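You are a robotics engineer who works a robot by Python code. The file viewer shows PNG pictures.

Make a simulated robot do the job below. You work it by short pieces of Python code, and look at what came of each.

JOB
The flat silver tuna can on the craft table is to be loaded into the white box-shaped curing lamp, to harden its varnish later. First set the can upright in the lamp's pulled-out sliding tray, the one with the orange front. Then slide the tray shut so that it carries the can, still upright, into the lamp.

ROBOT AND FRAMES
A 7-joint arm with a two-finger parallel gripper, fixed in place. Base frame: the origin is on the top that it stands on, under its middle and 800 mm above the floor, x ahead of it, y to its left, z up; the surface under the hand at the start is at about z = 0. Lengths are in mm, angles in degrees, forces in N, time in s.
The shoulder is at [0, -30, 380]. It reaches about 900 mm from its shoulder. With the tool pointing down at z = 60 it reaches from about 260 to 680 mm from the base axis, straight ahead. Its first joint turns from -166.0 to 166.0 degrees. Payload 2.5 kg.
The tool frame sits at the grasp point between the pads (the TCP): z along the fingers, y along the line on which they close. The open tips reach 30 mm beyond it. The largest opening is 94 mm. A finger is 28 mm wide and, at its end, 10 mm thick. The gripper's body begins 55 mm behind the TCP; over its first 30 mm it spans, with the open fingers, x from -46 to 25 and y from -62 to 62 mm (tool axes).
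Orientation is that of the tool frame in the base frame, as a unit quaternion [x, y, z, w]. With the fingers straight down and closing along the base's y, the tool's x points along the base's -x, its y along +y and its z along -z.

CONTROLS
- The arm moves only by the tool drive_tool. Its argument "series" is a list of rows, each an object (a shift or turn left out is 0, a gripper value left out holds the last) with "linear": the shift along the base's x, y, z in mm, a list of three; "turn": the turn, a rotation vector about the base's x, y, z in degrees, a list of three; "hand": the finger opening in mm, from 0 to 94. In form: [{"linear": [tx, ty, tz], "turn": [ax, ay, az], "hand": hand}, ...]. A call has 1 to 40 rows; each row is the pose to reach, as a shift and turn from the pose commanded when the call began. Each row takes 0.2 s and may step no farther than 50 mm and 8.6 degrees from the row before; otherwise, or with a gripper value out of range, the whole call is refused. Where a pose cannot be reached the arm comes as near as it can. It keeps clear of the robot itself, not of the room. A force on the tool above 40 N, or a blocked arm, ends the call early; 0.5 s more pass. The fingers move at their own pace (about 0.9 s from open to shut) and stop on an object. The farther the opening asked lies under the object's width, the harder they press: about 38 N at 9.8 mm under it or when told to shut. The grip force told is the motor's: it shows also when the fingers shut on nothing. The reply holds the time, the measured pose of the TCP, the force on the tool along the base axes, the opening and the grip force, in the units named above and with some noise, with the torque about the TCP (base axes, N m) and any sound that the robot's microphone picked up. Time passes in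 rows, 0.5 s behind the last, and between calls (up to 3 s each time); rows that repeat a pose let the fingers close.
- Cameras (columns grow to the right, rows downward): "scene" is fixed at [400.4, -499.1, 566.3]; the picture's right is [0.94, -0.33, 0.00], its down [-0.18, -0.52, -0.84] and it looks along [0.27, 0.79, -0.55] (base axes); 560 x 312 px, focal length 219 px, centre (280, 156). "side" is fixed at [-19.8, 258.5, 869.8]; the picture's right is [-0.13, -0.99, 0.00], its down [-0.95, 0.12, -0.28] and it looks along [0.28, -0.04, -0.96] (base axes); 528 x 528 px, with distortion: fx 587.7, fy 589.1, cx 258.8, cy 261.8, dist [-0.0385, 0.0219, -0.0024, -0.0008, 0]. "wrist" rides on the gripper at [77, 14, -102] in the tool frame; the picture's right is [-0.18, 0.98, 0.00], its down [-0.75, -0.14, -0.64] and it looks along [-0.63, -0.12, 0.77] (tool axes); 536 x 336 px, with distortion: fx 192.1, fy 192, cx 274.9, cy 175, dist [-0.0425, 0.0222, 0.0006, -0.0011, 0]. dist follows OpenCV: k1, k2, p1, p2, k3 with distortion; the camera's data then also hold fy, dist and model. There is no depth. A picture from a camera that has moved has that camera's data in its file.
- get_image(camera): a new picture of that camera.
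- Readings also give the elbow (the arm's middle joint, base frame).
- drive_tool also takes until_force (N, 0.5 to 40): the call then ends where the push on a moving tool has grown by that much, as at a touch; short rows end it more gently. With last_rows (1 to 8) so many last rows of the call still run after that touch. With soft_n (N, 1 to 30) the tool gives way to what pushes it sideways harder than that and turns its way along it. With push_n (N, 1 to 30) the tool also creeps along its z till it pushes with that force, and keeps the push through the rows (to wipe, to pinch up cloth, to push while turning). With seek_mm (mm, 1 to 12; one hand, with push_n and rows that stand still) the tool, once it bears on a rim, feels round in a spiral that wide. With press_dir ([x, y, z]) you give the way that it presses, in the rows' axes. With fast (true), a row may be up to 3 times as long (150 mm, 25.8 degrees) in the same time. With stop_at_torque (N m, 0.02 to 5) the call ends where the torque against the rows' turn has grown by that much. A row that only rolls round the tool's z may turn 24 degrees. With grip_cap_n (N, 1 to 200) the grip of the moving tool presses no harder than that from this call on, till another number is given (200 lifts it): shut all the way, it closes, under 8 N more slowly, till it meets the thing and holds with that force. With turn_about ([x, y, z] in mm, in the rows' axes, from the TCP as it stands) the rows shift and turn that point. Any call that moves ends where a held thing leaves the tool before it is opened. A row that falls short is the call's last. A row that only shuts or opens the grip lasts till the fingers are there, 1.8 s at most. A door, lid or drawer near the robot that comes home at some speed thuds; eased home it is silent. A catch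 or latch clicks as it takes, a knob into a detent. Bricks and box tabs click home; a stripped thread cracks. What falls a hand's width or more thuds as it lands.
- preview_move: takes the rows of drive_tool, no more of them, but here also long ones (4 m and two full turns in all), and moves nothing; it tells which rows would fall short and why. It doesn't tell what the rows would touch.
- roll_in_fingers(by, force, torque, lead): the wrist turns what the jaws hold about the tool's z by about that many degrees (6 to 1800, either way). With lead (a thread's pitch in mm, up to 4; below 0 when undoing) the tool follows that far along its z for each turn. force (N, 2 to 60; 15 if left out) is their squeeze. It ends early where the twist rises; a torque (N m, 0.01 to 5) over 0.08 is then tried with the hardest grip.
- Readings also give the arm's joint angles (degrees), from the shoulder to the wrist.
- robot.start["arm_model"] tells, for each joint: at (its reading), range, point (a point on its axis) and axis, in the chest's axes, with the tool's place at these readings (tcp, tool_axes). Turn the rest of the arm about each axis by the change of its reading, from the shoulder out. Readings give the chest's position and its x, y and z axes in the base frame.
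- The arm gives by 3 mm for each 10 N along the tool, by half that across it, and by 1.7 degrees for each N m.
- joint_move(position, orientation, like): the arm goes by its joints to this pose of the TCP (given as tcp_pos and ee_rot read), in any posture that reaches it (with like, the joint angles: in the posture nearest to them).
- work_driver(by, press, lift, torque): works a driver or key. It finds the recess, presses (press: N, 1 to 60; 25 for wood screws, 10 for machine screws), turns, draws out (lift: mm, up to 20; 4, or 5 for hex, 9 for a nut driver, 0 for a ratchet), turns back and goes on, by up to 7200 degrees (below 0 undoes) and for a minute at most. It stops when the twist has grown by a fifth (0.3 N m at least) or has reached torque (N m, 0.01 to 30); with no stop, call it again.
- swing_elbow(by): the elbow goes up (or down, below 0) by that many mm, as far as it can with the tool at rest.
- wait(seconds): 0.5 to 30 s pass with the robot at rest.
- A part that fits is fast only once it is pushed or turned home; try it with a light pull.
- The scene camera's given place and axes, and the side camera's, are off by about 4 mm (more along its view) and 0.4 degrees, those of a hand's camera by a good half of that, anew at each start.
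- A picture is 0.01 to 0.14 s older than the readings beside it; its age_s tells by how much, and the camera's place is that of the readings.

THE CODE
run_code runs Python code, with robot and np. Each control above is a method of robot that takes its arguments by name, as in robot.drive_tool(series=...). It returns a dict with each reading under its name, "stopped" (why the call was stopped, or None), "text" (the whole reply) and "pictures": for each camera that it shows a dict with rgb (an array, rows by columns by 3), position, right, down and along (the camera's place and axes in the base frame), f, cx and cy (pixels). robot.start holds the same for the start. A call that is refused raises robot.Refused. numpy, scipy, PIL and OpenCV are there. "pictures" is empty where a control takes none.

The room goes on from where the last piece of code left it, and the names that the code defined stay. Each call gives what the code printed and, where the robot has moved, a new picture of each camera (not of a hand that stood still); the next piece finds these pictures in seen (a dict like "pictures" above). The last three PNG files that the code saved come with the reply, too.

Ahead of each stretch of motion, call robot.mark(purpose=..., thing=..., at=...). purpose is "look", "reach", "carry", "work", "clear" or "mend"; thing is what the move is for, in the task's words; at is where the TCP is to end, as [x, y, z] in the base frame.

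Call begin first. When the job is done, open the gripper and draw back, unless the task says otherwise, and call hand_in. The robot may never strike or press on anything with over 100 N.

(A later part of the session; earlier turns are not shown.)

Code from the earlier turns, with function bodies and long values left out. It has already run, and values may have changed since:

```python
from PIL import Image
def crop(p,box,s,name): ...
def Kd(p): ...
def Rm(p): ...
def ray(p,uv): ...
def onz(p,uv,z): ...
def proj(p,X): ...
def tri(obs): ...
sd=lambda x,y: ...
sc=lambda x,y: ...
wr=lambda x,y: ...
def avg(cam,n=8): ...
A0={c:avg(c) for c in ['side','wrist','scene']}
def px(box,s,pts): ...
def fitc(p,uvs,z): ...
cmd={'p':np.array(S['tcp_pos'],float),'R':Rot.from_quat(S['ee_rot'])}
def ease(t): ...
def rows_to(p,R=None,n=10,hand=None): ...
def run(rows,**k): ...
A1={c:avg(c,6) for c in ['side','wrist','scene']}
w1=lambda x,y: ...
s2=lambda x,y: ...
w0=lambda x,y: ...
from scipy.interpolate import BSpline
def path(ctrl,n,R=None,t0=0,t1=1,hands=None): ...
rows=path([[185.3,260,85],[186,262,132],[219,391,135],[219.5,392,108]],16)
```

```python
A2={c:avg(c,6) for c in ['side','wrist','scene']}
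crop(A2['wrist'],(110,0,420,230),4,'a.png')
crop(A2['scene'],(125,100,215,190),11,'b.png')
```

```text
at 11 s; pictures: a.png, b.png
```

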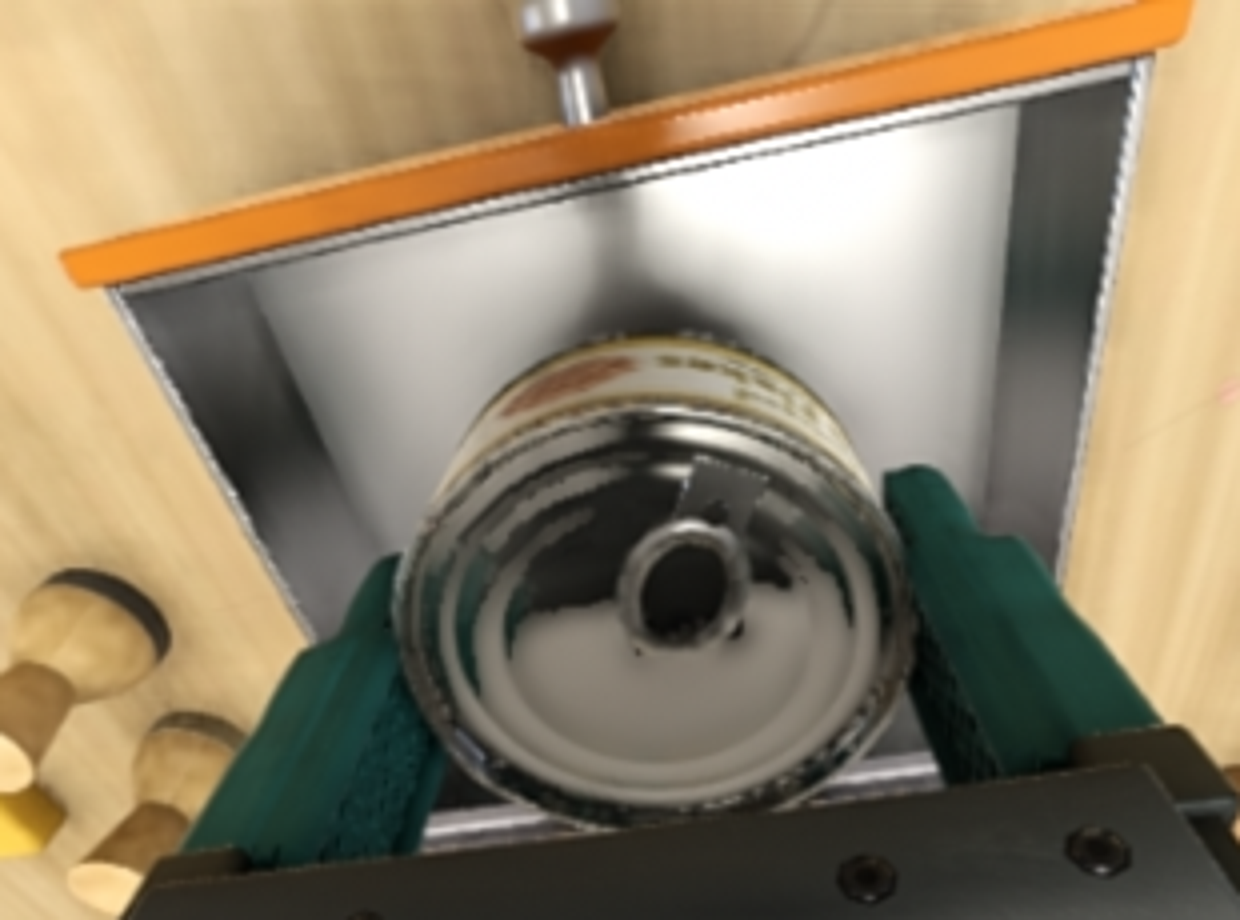

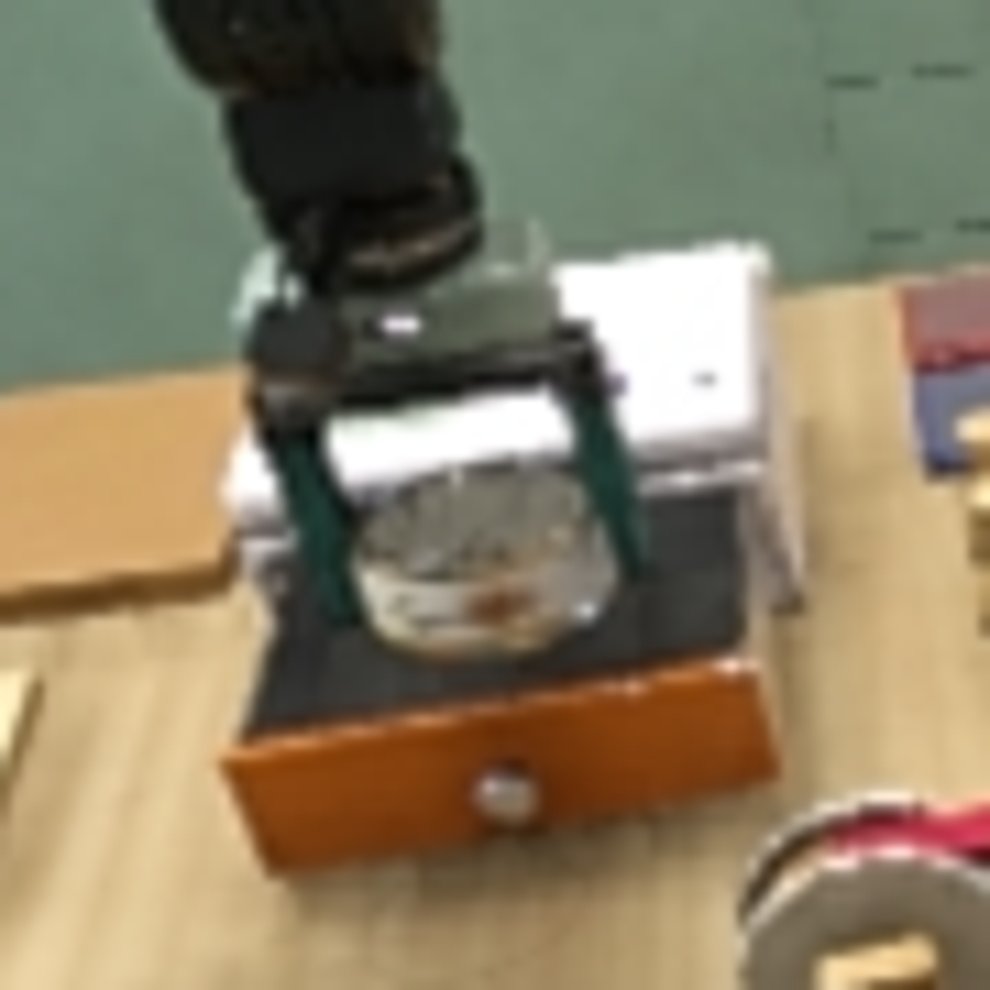

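```python
w2=lambda x,y:(A2['wrist'],px((110,0),4,[(x,y)])[0])
print('front top near outer',tri([w2(1192,3),w1(900,783)]),tri([w2(1183,42),w1(897,808)]))
print('front top far',tri([w2(78,288),wr(603,485)]))
for n,q in dict(fo=(60,256),fi=(78,288),ni=(1183,42),wallfar0=(118,292),wallfar1=(316,640),wallnear0=(1135,65),wallnear1=(1056,575)).items(): print(n,onz(*w2(*q),63))
for z in [8,12,16]: print('floor',z,onz(*w2(250,285),z),onz(*w2(355,520),z),onz(*w2(1020,105),z),onz(*w2(985,490),z))
for z in [63,70,77]: print('lamp front',z,onz(*w2(430,817),z),onz(*w2(925,755),z))
print('knob',onz(*w2(520,35),36),onz(*w2(620,20),36),onz(*w2(583,122),36))
print('knob tri',tri([w2(570,28),w1(367,700)]))
print('side lamp edge',[onz(*sd(x,y),70) for x,y in [(162,225),(188,800)]])
print('side wall',[onz(*sd(x,y),61) for x,y in [(165,222),(615,173),(192,806),(672,750)]])
```

```text
front top near outer (array([130.6, 321.6,  62.9]), [array([-0.3,  0. ]), array([0.1, 0. ])]) (array([131.4, 325.7,  64.5]), [array([-0.1,  0. ]), array([0., 0.])])
front top far (array([306. , 325.7,  68. ]), [array([3. , 0.9]), array([-0.5,  1. ])])
fo [310.9 320.3  63. ]
fi [311.2 325.2  63. ]
ni [130.6 325.8  63. ]
wallfar0 [304.7 327.1  63. ]
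wallfar1 [305.2 402.7  63. ]
wallnear0 [136.9 327.1  63. ]
wallnear1 [136.2 416.1  63. ]
floor 8 [309.7 336.4   8. ] [311.4 398.5   8. ] [133.2 334.3   8. ] [133.6 422.    8. ]
floor 12 [307.7 335.9  12. ] [309.3 396.8  12. ] [134.6 333.9  12. ] [135.1 419.8  12. ]
floor 16 [305.6 335.5  16. ] [307.2 395.2  16. ] [136.1 333.5  16. ] [136.5 417.7  16. ]
lamp front 63 [301.9 466.7  63. ] [163.1 467.5  63. ]
lamp front 70 [297.4 459.4  70. ] [165.2 460.1  70. ]
lamp front 77 [292.8 452.1  77. ] [167.2 452.8  77. ]
knob [229.4 306.1  36. ] [212.1 307.4  36. ] [221.8 319.9  36. ]
knob tri (array([220.9, 306.8,  38. ]), [array([-0.6, -0. ]), array([0.4, 0. ])])
side lamp edge [array([301.7, 461.5,  70. ]), array([133.4, 462.4,  70. ])]
side wall [array([306.2, 462.9,  61. ]), array([304.7, 330.4,  61. ]), array([133.3, 463.6,  61. ]), array([132.4, 330. ,  61. ])]
at 11 s; pictures: none, as the robot has not moved
```

```python
robot.mark(purpose='carry',thing='tuna can',at=[220,393,51])
zs=[104,99,94,89,84,79,74,69,65,61.5,59,57]+list(np.arange(55.5,42,-1.5))
rows=[{'linear':[0,min(1,(i+1)/8),z-cmd['p'][2]]} for i,z in enumerate(zs)]
r=run(rows,until_force=3)
```

```text
time_s: 15.2
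tcp_pos: [220.9, 393.5, 50.4]
ee_rot: [0.708, -0.707, -0.001, -0.001]
wrist_force: [-0.2, 0.1, 0.4]
ft_torque: [0.03, 0.0, 0.03]
width: 86.0
grasp_force: 38.0
joint angles: [-51.4, 58.7, 14.7, 101.9, -32.7, 23.5, -0.5]
elbow: [197.6, 232.0, 541.5]
joints allow a turn about the tool's z of: [250.0, -200.0]
chest position: [0.5, -0.0, 380.7]
chest axes: [[1.0, 0.0, 0.0], [0.0, 1.0, 0.0], [0.0, 0.0, 1.0]]
stopped in row 18: the force on the tool changed by as much as was asked; the commanded pose now lies on the row's line, as far along as the tool got
at 15 s; pictures: scene, wrist, side
```

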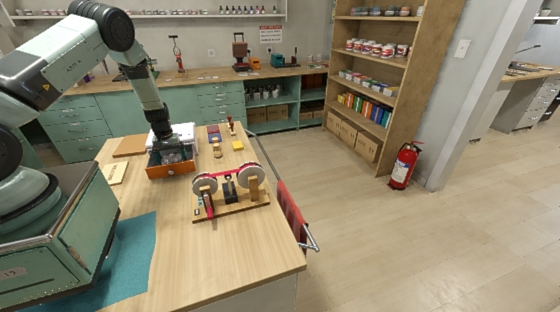

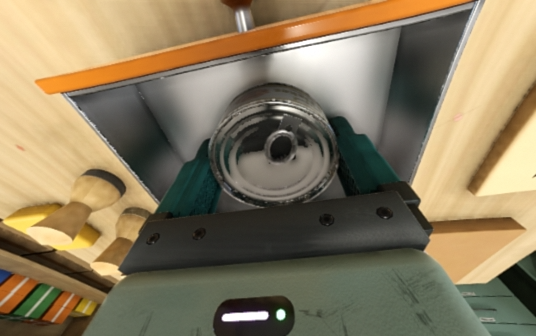

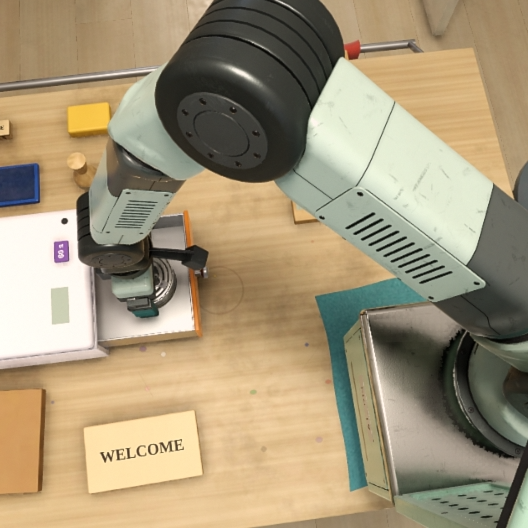

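```python
print('lamp LED',tri([(A1['side'],(64.3,221)),wr(1118,414),sc(633,276)]))
robot.mark(purpose='clear',thing='tuna can',at=[220,393,51])
r=run([{'hand':94}])
assert r['width']>92
x0,y0,z0=cmd['p']
st={'shut':False}
def hh(p,i):
    if p[2]>104: st['shut']=True
    return 0 if st['shut'] else 94
rows=path([[x0,y0,90],[x0,y0-2,122],[221,276,122],[221,274,85],[221,275,55]],18,hands=hh)
robot.mark(purpose='reach',thing="sliding tray's knob",at=[221,275,55])
r=run(rows)
```

```text
lamp LED (array([298.6, 490.9,  97.9]), [array([1.4, 1.2]), array([ 0.9, -0.3]), array([ 0.4, -0.3])])
time_s: 15.8
tcp_pos: [220.9, 393.5, 50.4]
ee_rot: [0.708, -0.707, -0.001, -0.001]
wrist_force: [0.0, 0.3, 0.2]
mean force: [0.12, 0.21, 0.19]
ft_torque: [-0.03, 0.02, 0.03]
width: 94.0
grasp_force: 0.0
joint angles: [-51.4, 58.7, 14.7, 101.9, -32.7, 23.5, -0.5]
elbow: [197.6, 232.0, 541.5]
joints allow a turn about the tool's z of: [250.0, -200.0]
chest position: [0.5, -0.0, 380.7]
chest axes: [[1.0, 0.0, 0.0], [0.0, 1.0, 0.0], [0.0, 0.0, 1.0]]
time_s: 19.7
tcp_pos: [221.2, 273.9, 55.4]
ee_rot: [0.707, -0.707, 0.0, 0.0]
wrist_force: [0.1, -1.0, 0.0]
ft_torque: [0.0, 0.01, -0.01]
width: 0.1
grasp_force: 28.2
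joint angles: [-49.4, 51.4, 5.2, 123.4, -37.1, 6.7, -0.6]
elbow: [200.6, 207.7, 580.8]
joints allow a turn about the tool's z of: [280.0, -210.0]
chest position: [0.5, -0.0, 380.7]
chest axes: [[1.0, 0.0, 0.0], [0.0, 1.0, 0.0], [0.0, 0.0, 1.0]]
at 20 s; pictures: scene, wrist, side
```

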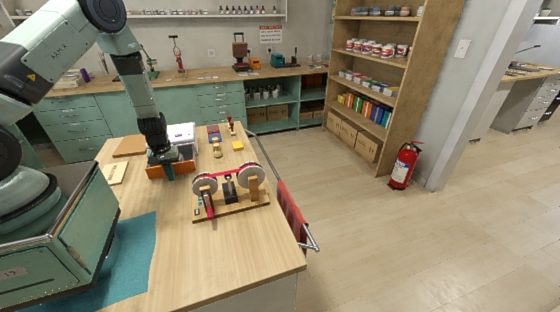

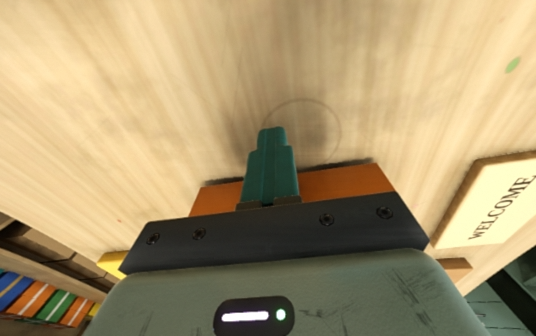

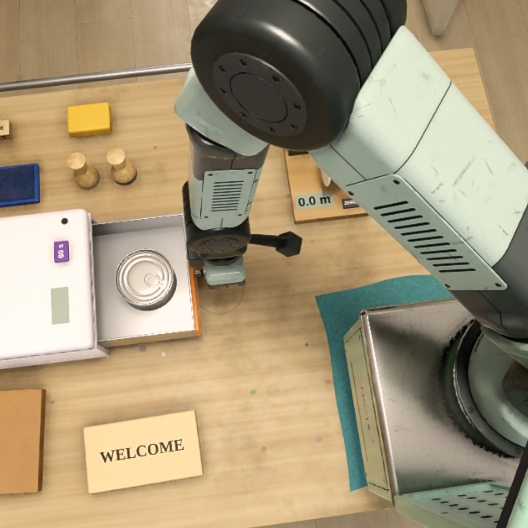

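```python
ys=list(np.arange(285,406,10))+[410,414,417,419.5]+list(np.arange(421,434,1.5))
rows=[{'linear':[0,y-cmd['p'][1],0]} for y in ys]
print(robot.preview_move(series=rows)['text'])
robot.mark(purpose='work',thing='sliding tray',at=[221,425,55])
r=run(rows,until_force=12)
```

```text
every row is in reach
time_s: 27.9
tcp_pos: [220.9, 432.4, 54.4]
ee_rot: [0.708, -0.706, 0.001, 0.001]
wrist_force: [0.1, -4.3, 2.0]
ft_torque: [-0.03, 0.0, 0.0]
width: 0.1
grasp_force: 28.2
joint angles: [-52.9, 61.1, 16.4, 93.7, -30.0, 29.7, -2.4]
elbow: [194.1, 245.2, 525.1]
joints allow a turn about the tool's z of: [240.0, -190.0]
chest position: [0.5, -0.0, 380.7]
chest axes: [[1.0, 0.0, 0.0], [0.0, 1.0, 0.0], [0.0, 0.0, 1.0]]
heard: thud
at 28 s; pictures: scene, wrist, side
```

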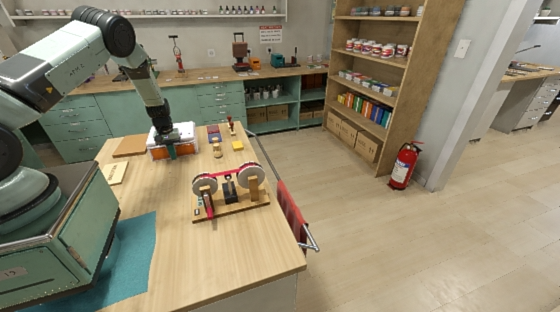

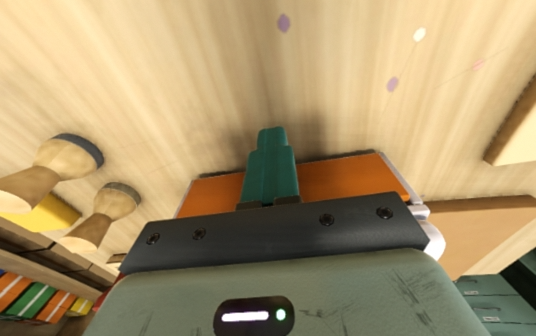

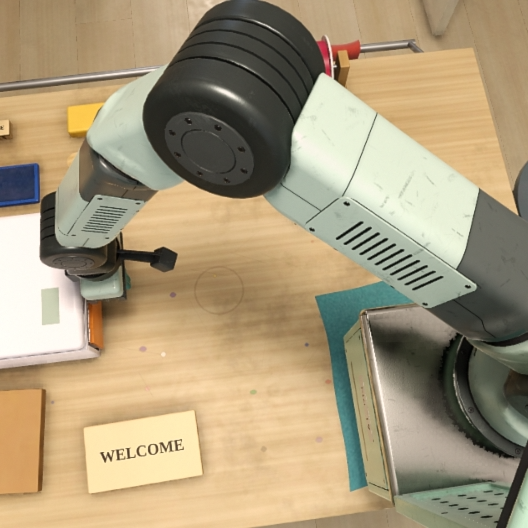

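```python
A3={c:avg(c,8) for c in ['side','wrist','scene']}
def pair(a,b,box,s,name):
    ims=[Image.fromarray(p['rgb']).crop(box) for p in (a,b)]
    ims=[np.array(i.resize((i.width*s,i.height*s),Image.BICUBIC)) for i in ims]
    Image.fromarray(np.hstack(ims)).save(name)
pair(A0['side'],A3['side'],(30,275,120,375),8,'a.png')
crop(A3['wrist'],(160,120,460,270),5,'b.png')
pair(A0['scene'],A3['scene'],(135,112,210,185),10,'c.png')
```

```text
at 28 s; pictures: a.png, b.png, c.png
```

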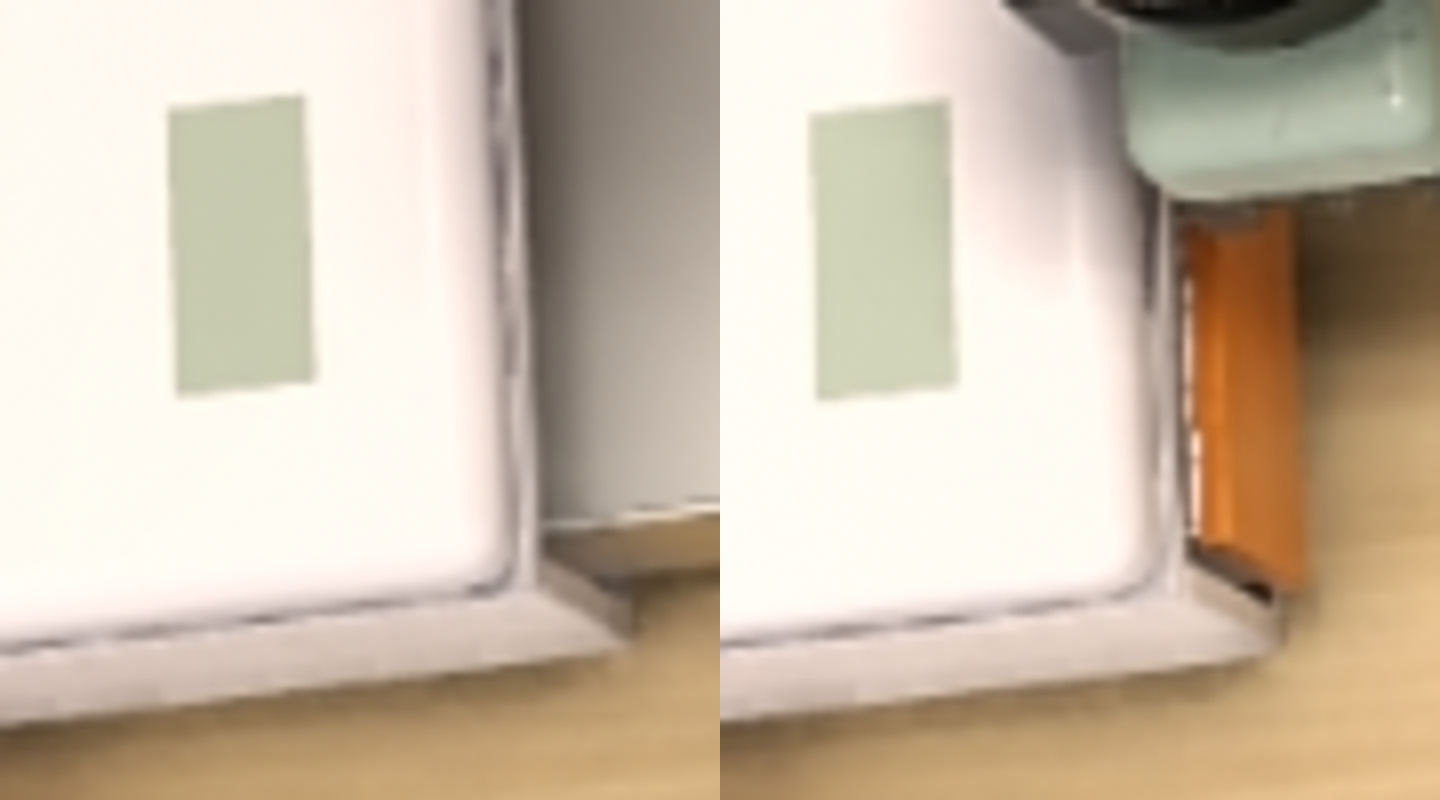

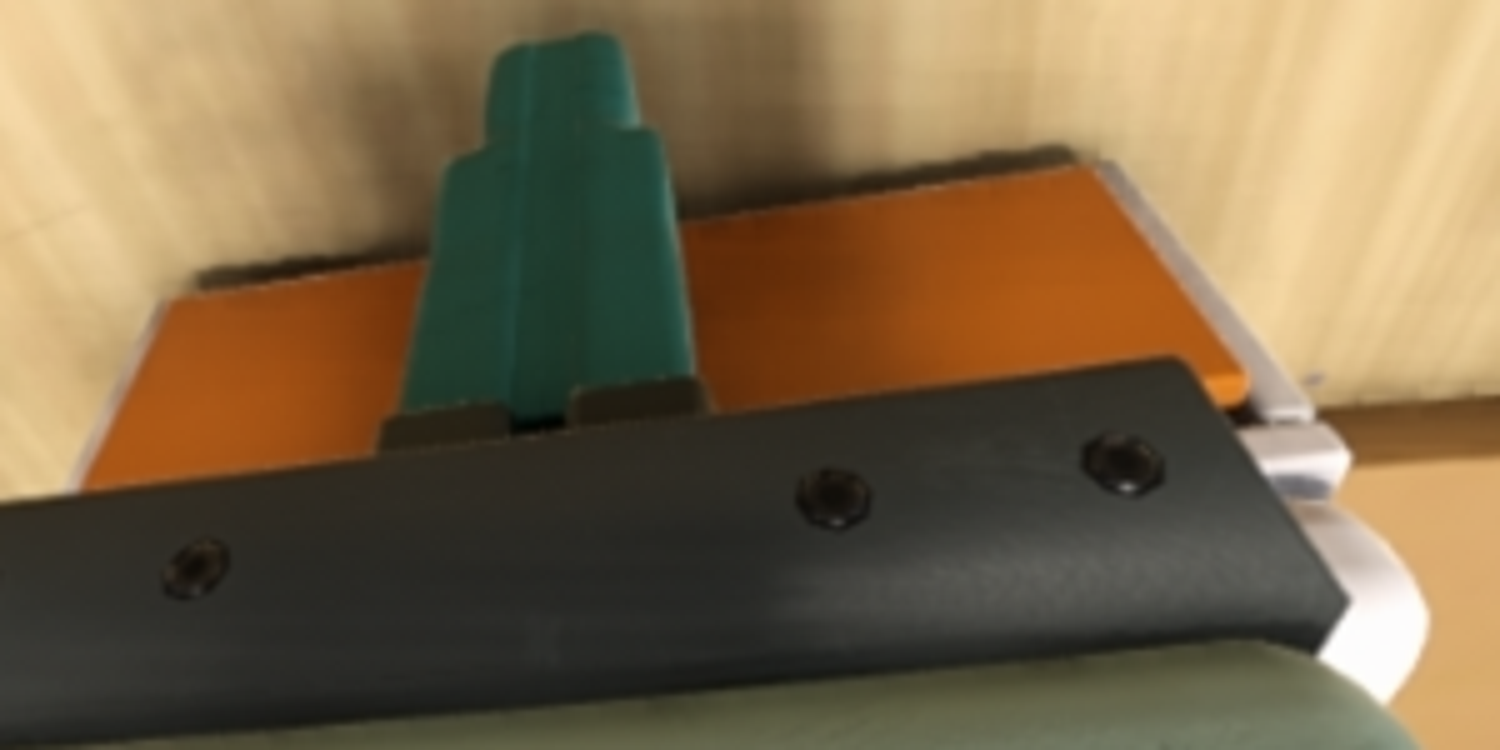

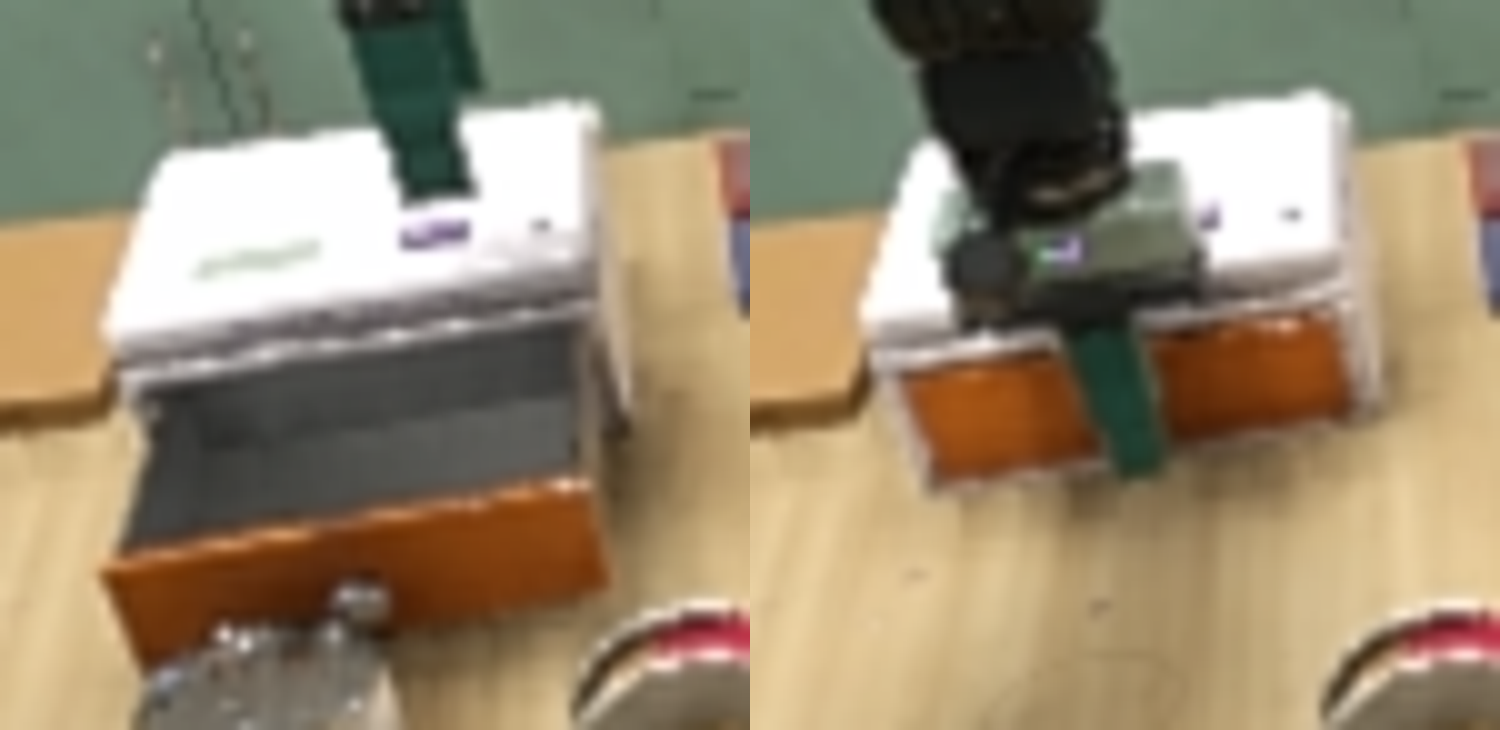

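```python
w3=lambda x,y:(A3['wrist'],px((160,120),5,[(x,y)])[0])
s3=lambda x,y:(A3['side'],px((30,275),8,[(x-720,y)])[0])
s0=lambda x,y:(A0['side'],px((30,275),8,[(x,y)])[0])
print('lamp shift',onz(*s3(958,385),96)-onz(*s0(316,380),96),onz(*s3(948,98),96)-onz(*s0(304,95),96))
print('front top outer',tri([w3(1246,372),s3(1229,543)]),onz(*w3(1246,372),63),onz(*w3(1240,402),63))
print('front bottom',tri([w3(1093,167),s3(1310,590)]))
print('lamp roof corner',tri([w3(1350,455),s3(1183,592)]))
print('lamp side bottom',tri([w3(1112,162),s3(1283,640)]))
print('side: front inner top',onz(*s3(1203,545),63),'outer',onz(*s3(1229,543),63),'lamp roof',onz(*s3(1183,590),74),'lamp bottom',onz(*s3(1283,645),0))
print('before: front outer',onz(*s2(165,958),63))
```

```text
lamp shift [ 0.8 13.1  0. ] [ 1.1 12.9  0. ]
front top outer (array([131.1, 469.5,  62. ]), [array([-0.7,  0.8]), array([0.5, 0.3])]) [131.6 467.5  63. ] [130.8 474.   63. ]
front bottom (array([130.8, 469.3,   8.5]), [array([-0.3,  0.4]), array([0.3, 0.2])])
lamp roof corner (array([121.8, 475. ,  73.8]), [array([-0.3,  0.3]), array([0.2, 0.1])])
lamp side bottom (array([123.2, 476.2,  -0.1]), [array([-0.8,  1.2]), array([0.8, 0.5])])
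side: front inner top [131.6 474.3  63. ] outer [131.4 469.8  63. ] lamp roof [122.3 475.1  74. ] lamp bottom [123.  477.3   0. ]
before: front outer [131.5 323.9  63. ]
at 28 s; pictures: none, as the robot has not moved
```

```python
x0,y0,z0=cmd['p']
rows=path([[x0,y0-35,z0],[x0,y0-65,100],[x0,y0-70,175]],12,hands=lambda p,i:94 if p[1]<y0-25 else 0)
robot.mark(purpose='clear',thing='sliding tray',at=[float(x0),float(y0-70),175])
r=run(rows)
A4={c:avg(c,6) for c in ['side','wrist','scene']}
crop(A4['wrist'],(170,120,380,230),6,'a.png')
crop(A4['side'],(0,190,160,380),5,'b.png')
pair(A0['scene'],A4['scene'],(135,112,210,185),10,'c.png')
```

```text
time_s: 30.8
tcp_pos: [220.3, 362.6, 175.2]
ee_rot: [0.708, -0.706, 0.001, 0.001]
wrist_force: [-0.3, 0.6, -0.6]
ft_torque: [-0.03, -0.01, -0.01]
width: 94.0
grasp_force: 0.1
joint angles: [-44.1, 40.6, 21.6, 111.5, -26.4, 32.9, -6.6]
elbow: [180.4, 162.2, 635.5]
joints allow a turn about the tool's z of: [250.0, -200.0]
chest position: [0.5, -0.0, 380.7]
chest axes: [[1.0, 0.0, 0.0], [0.0, 1.0, 0.0], [0.0, 0.0, 1.0]]
at 31 s; pictures: scene, wrist, side, a.png, b.png, c.png
```

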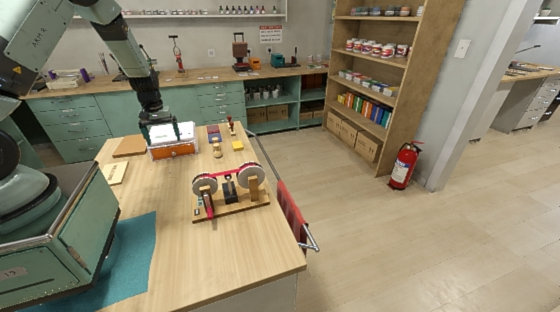

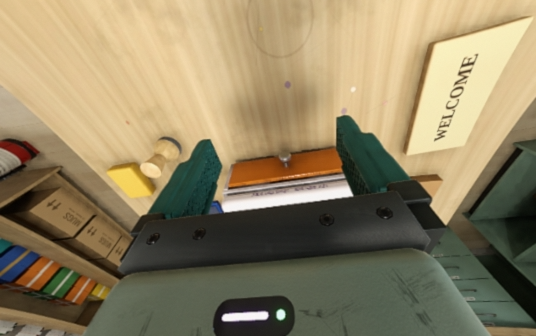

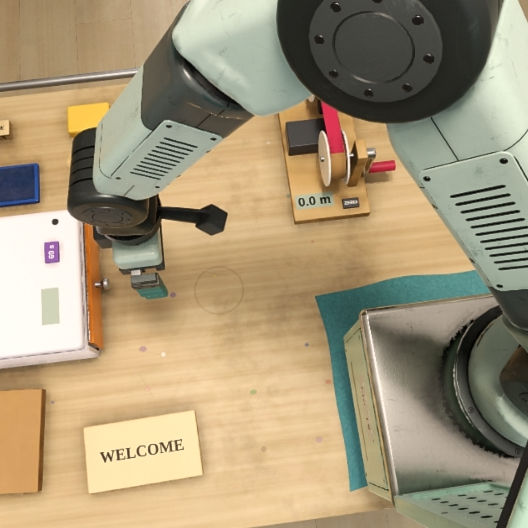

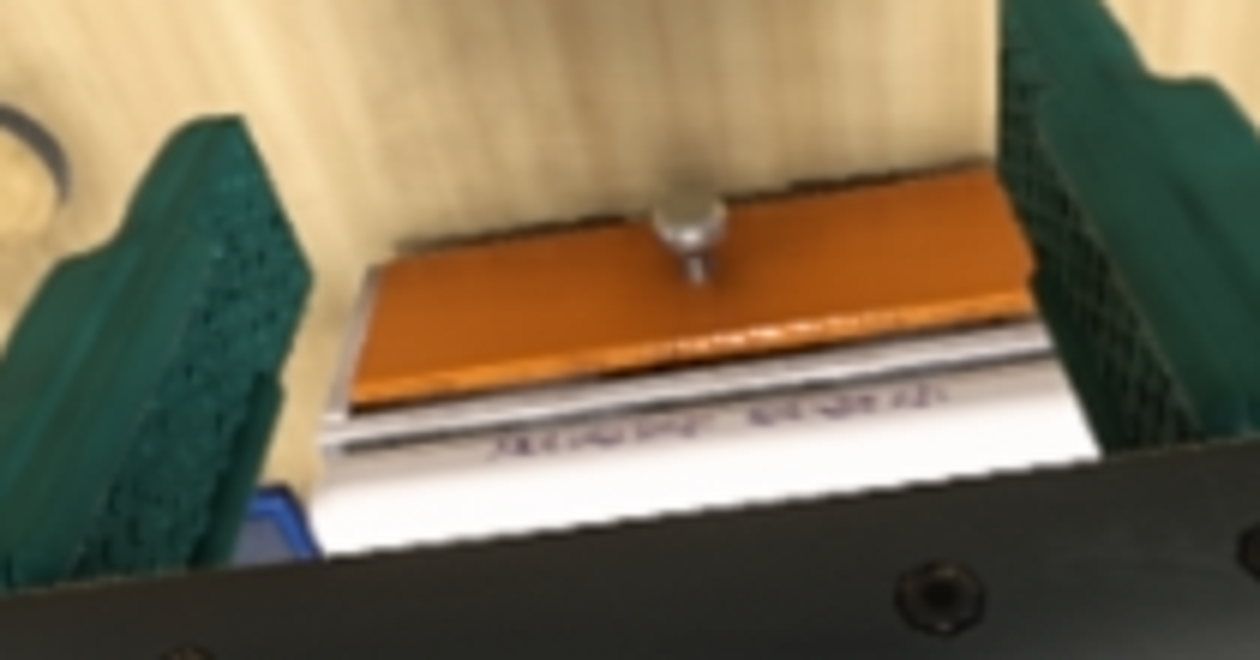

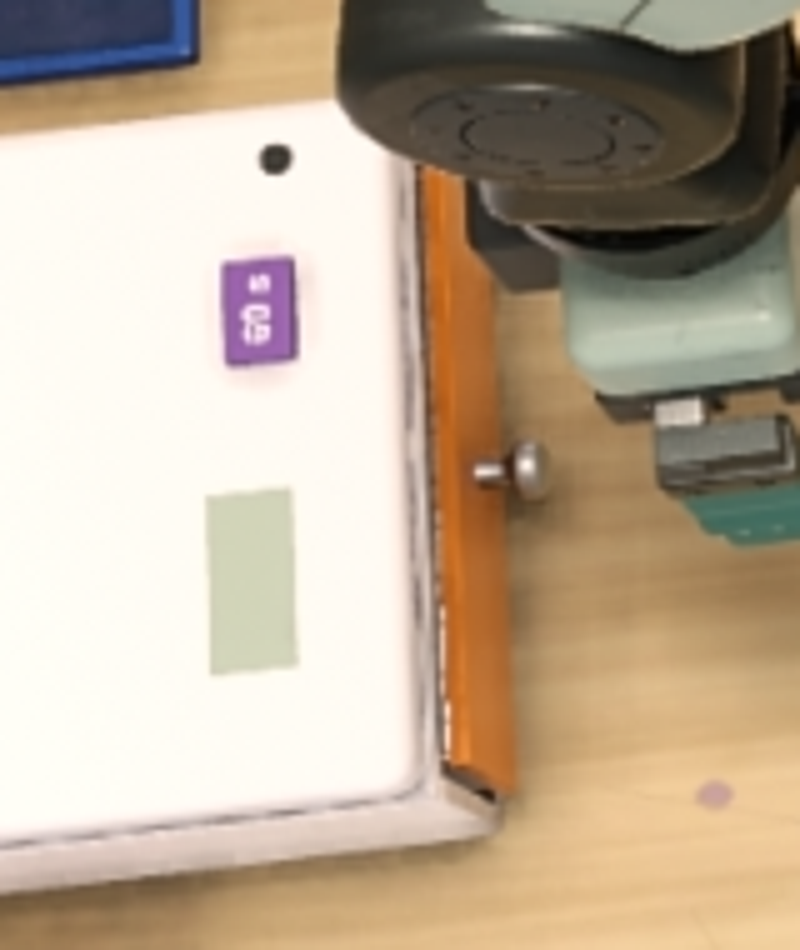

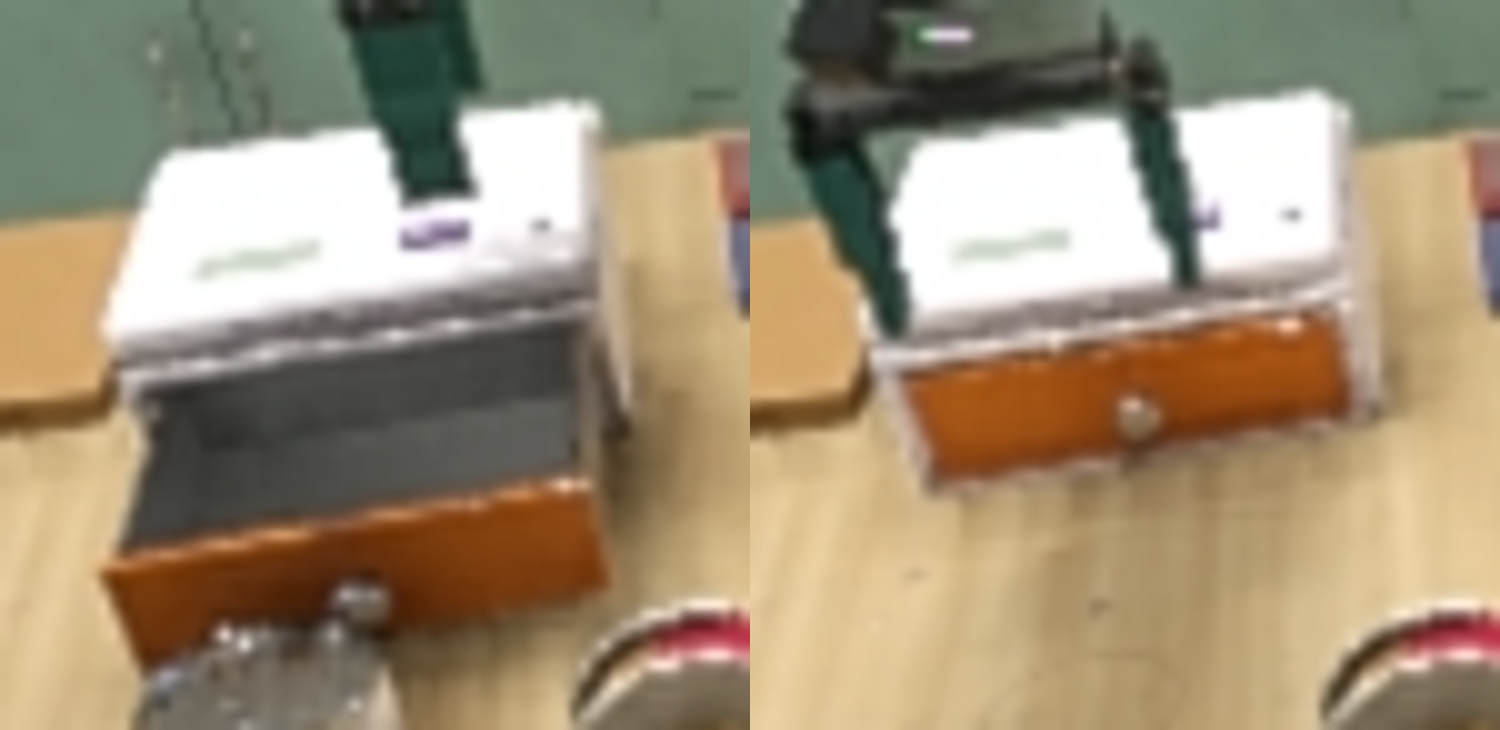

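Request:
hand_in()

```text
Handed in.
```

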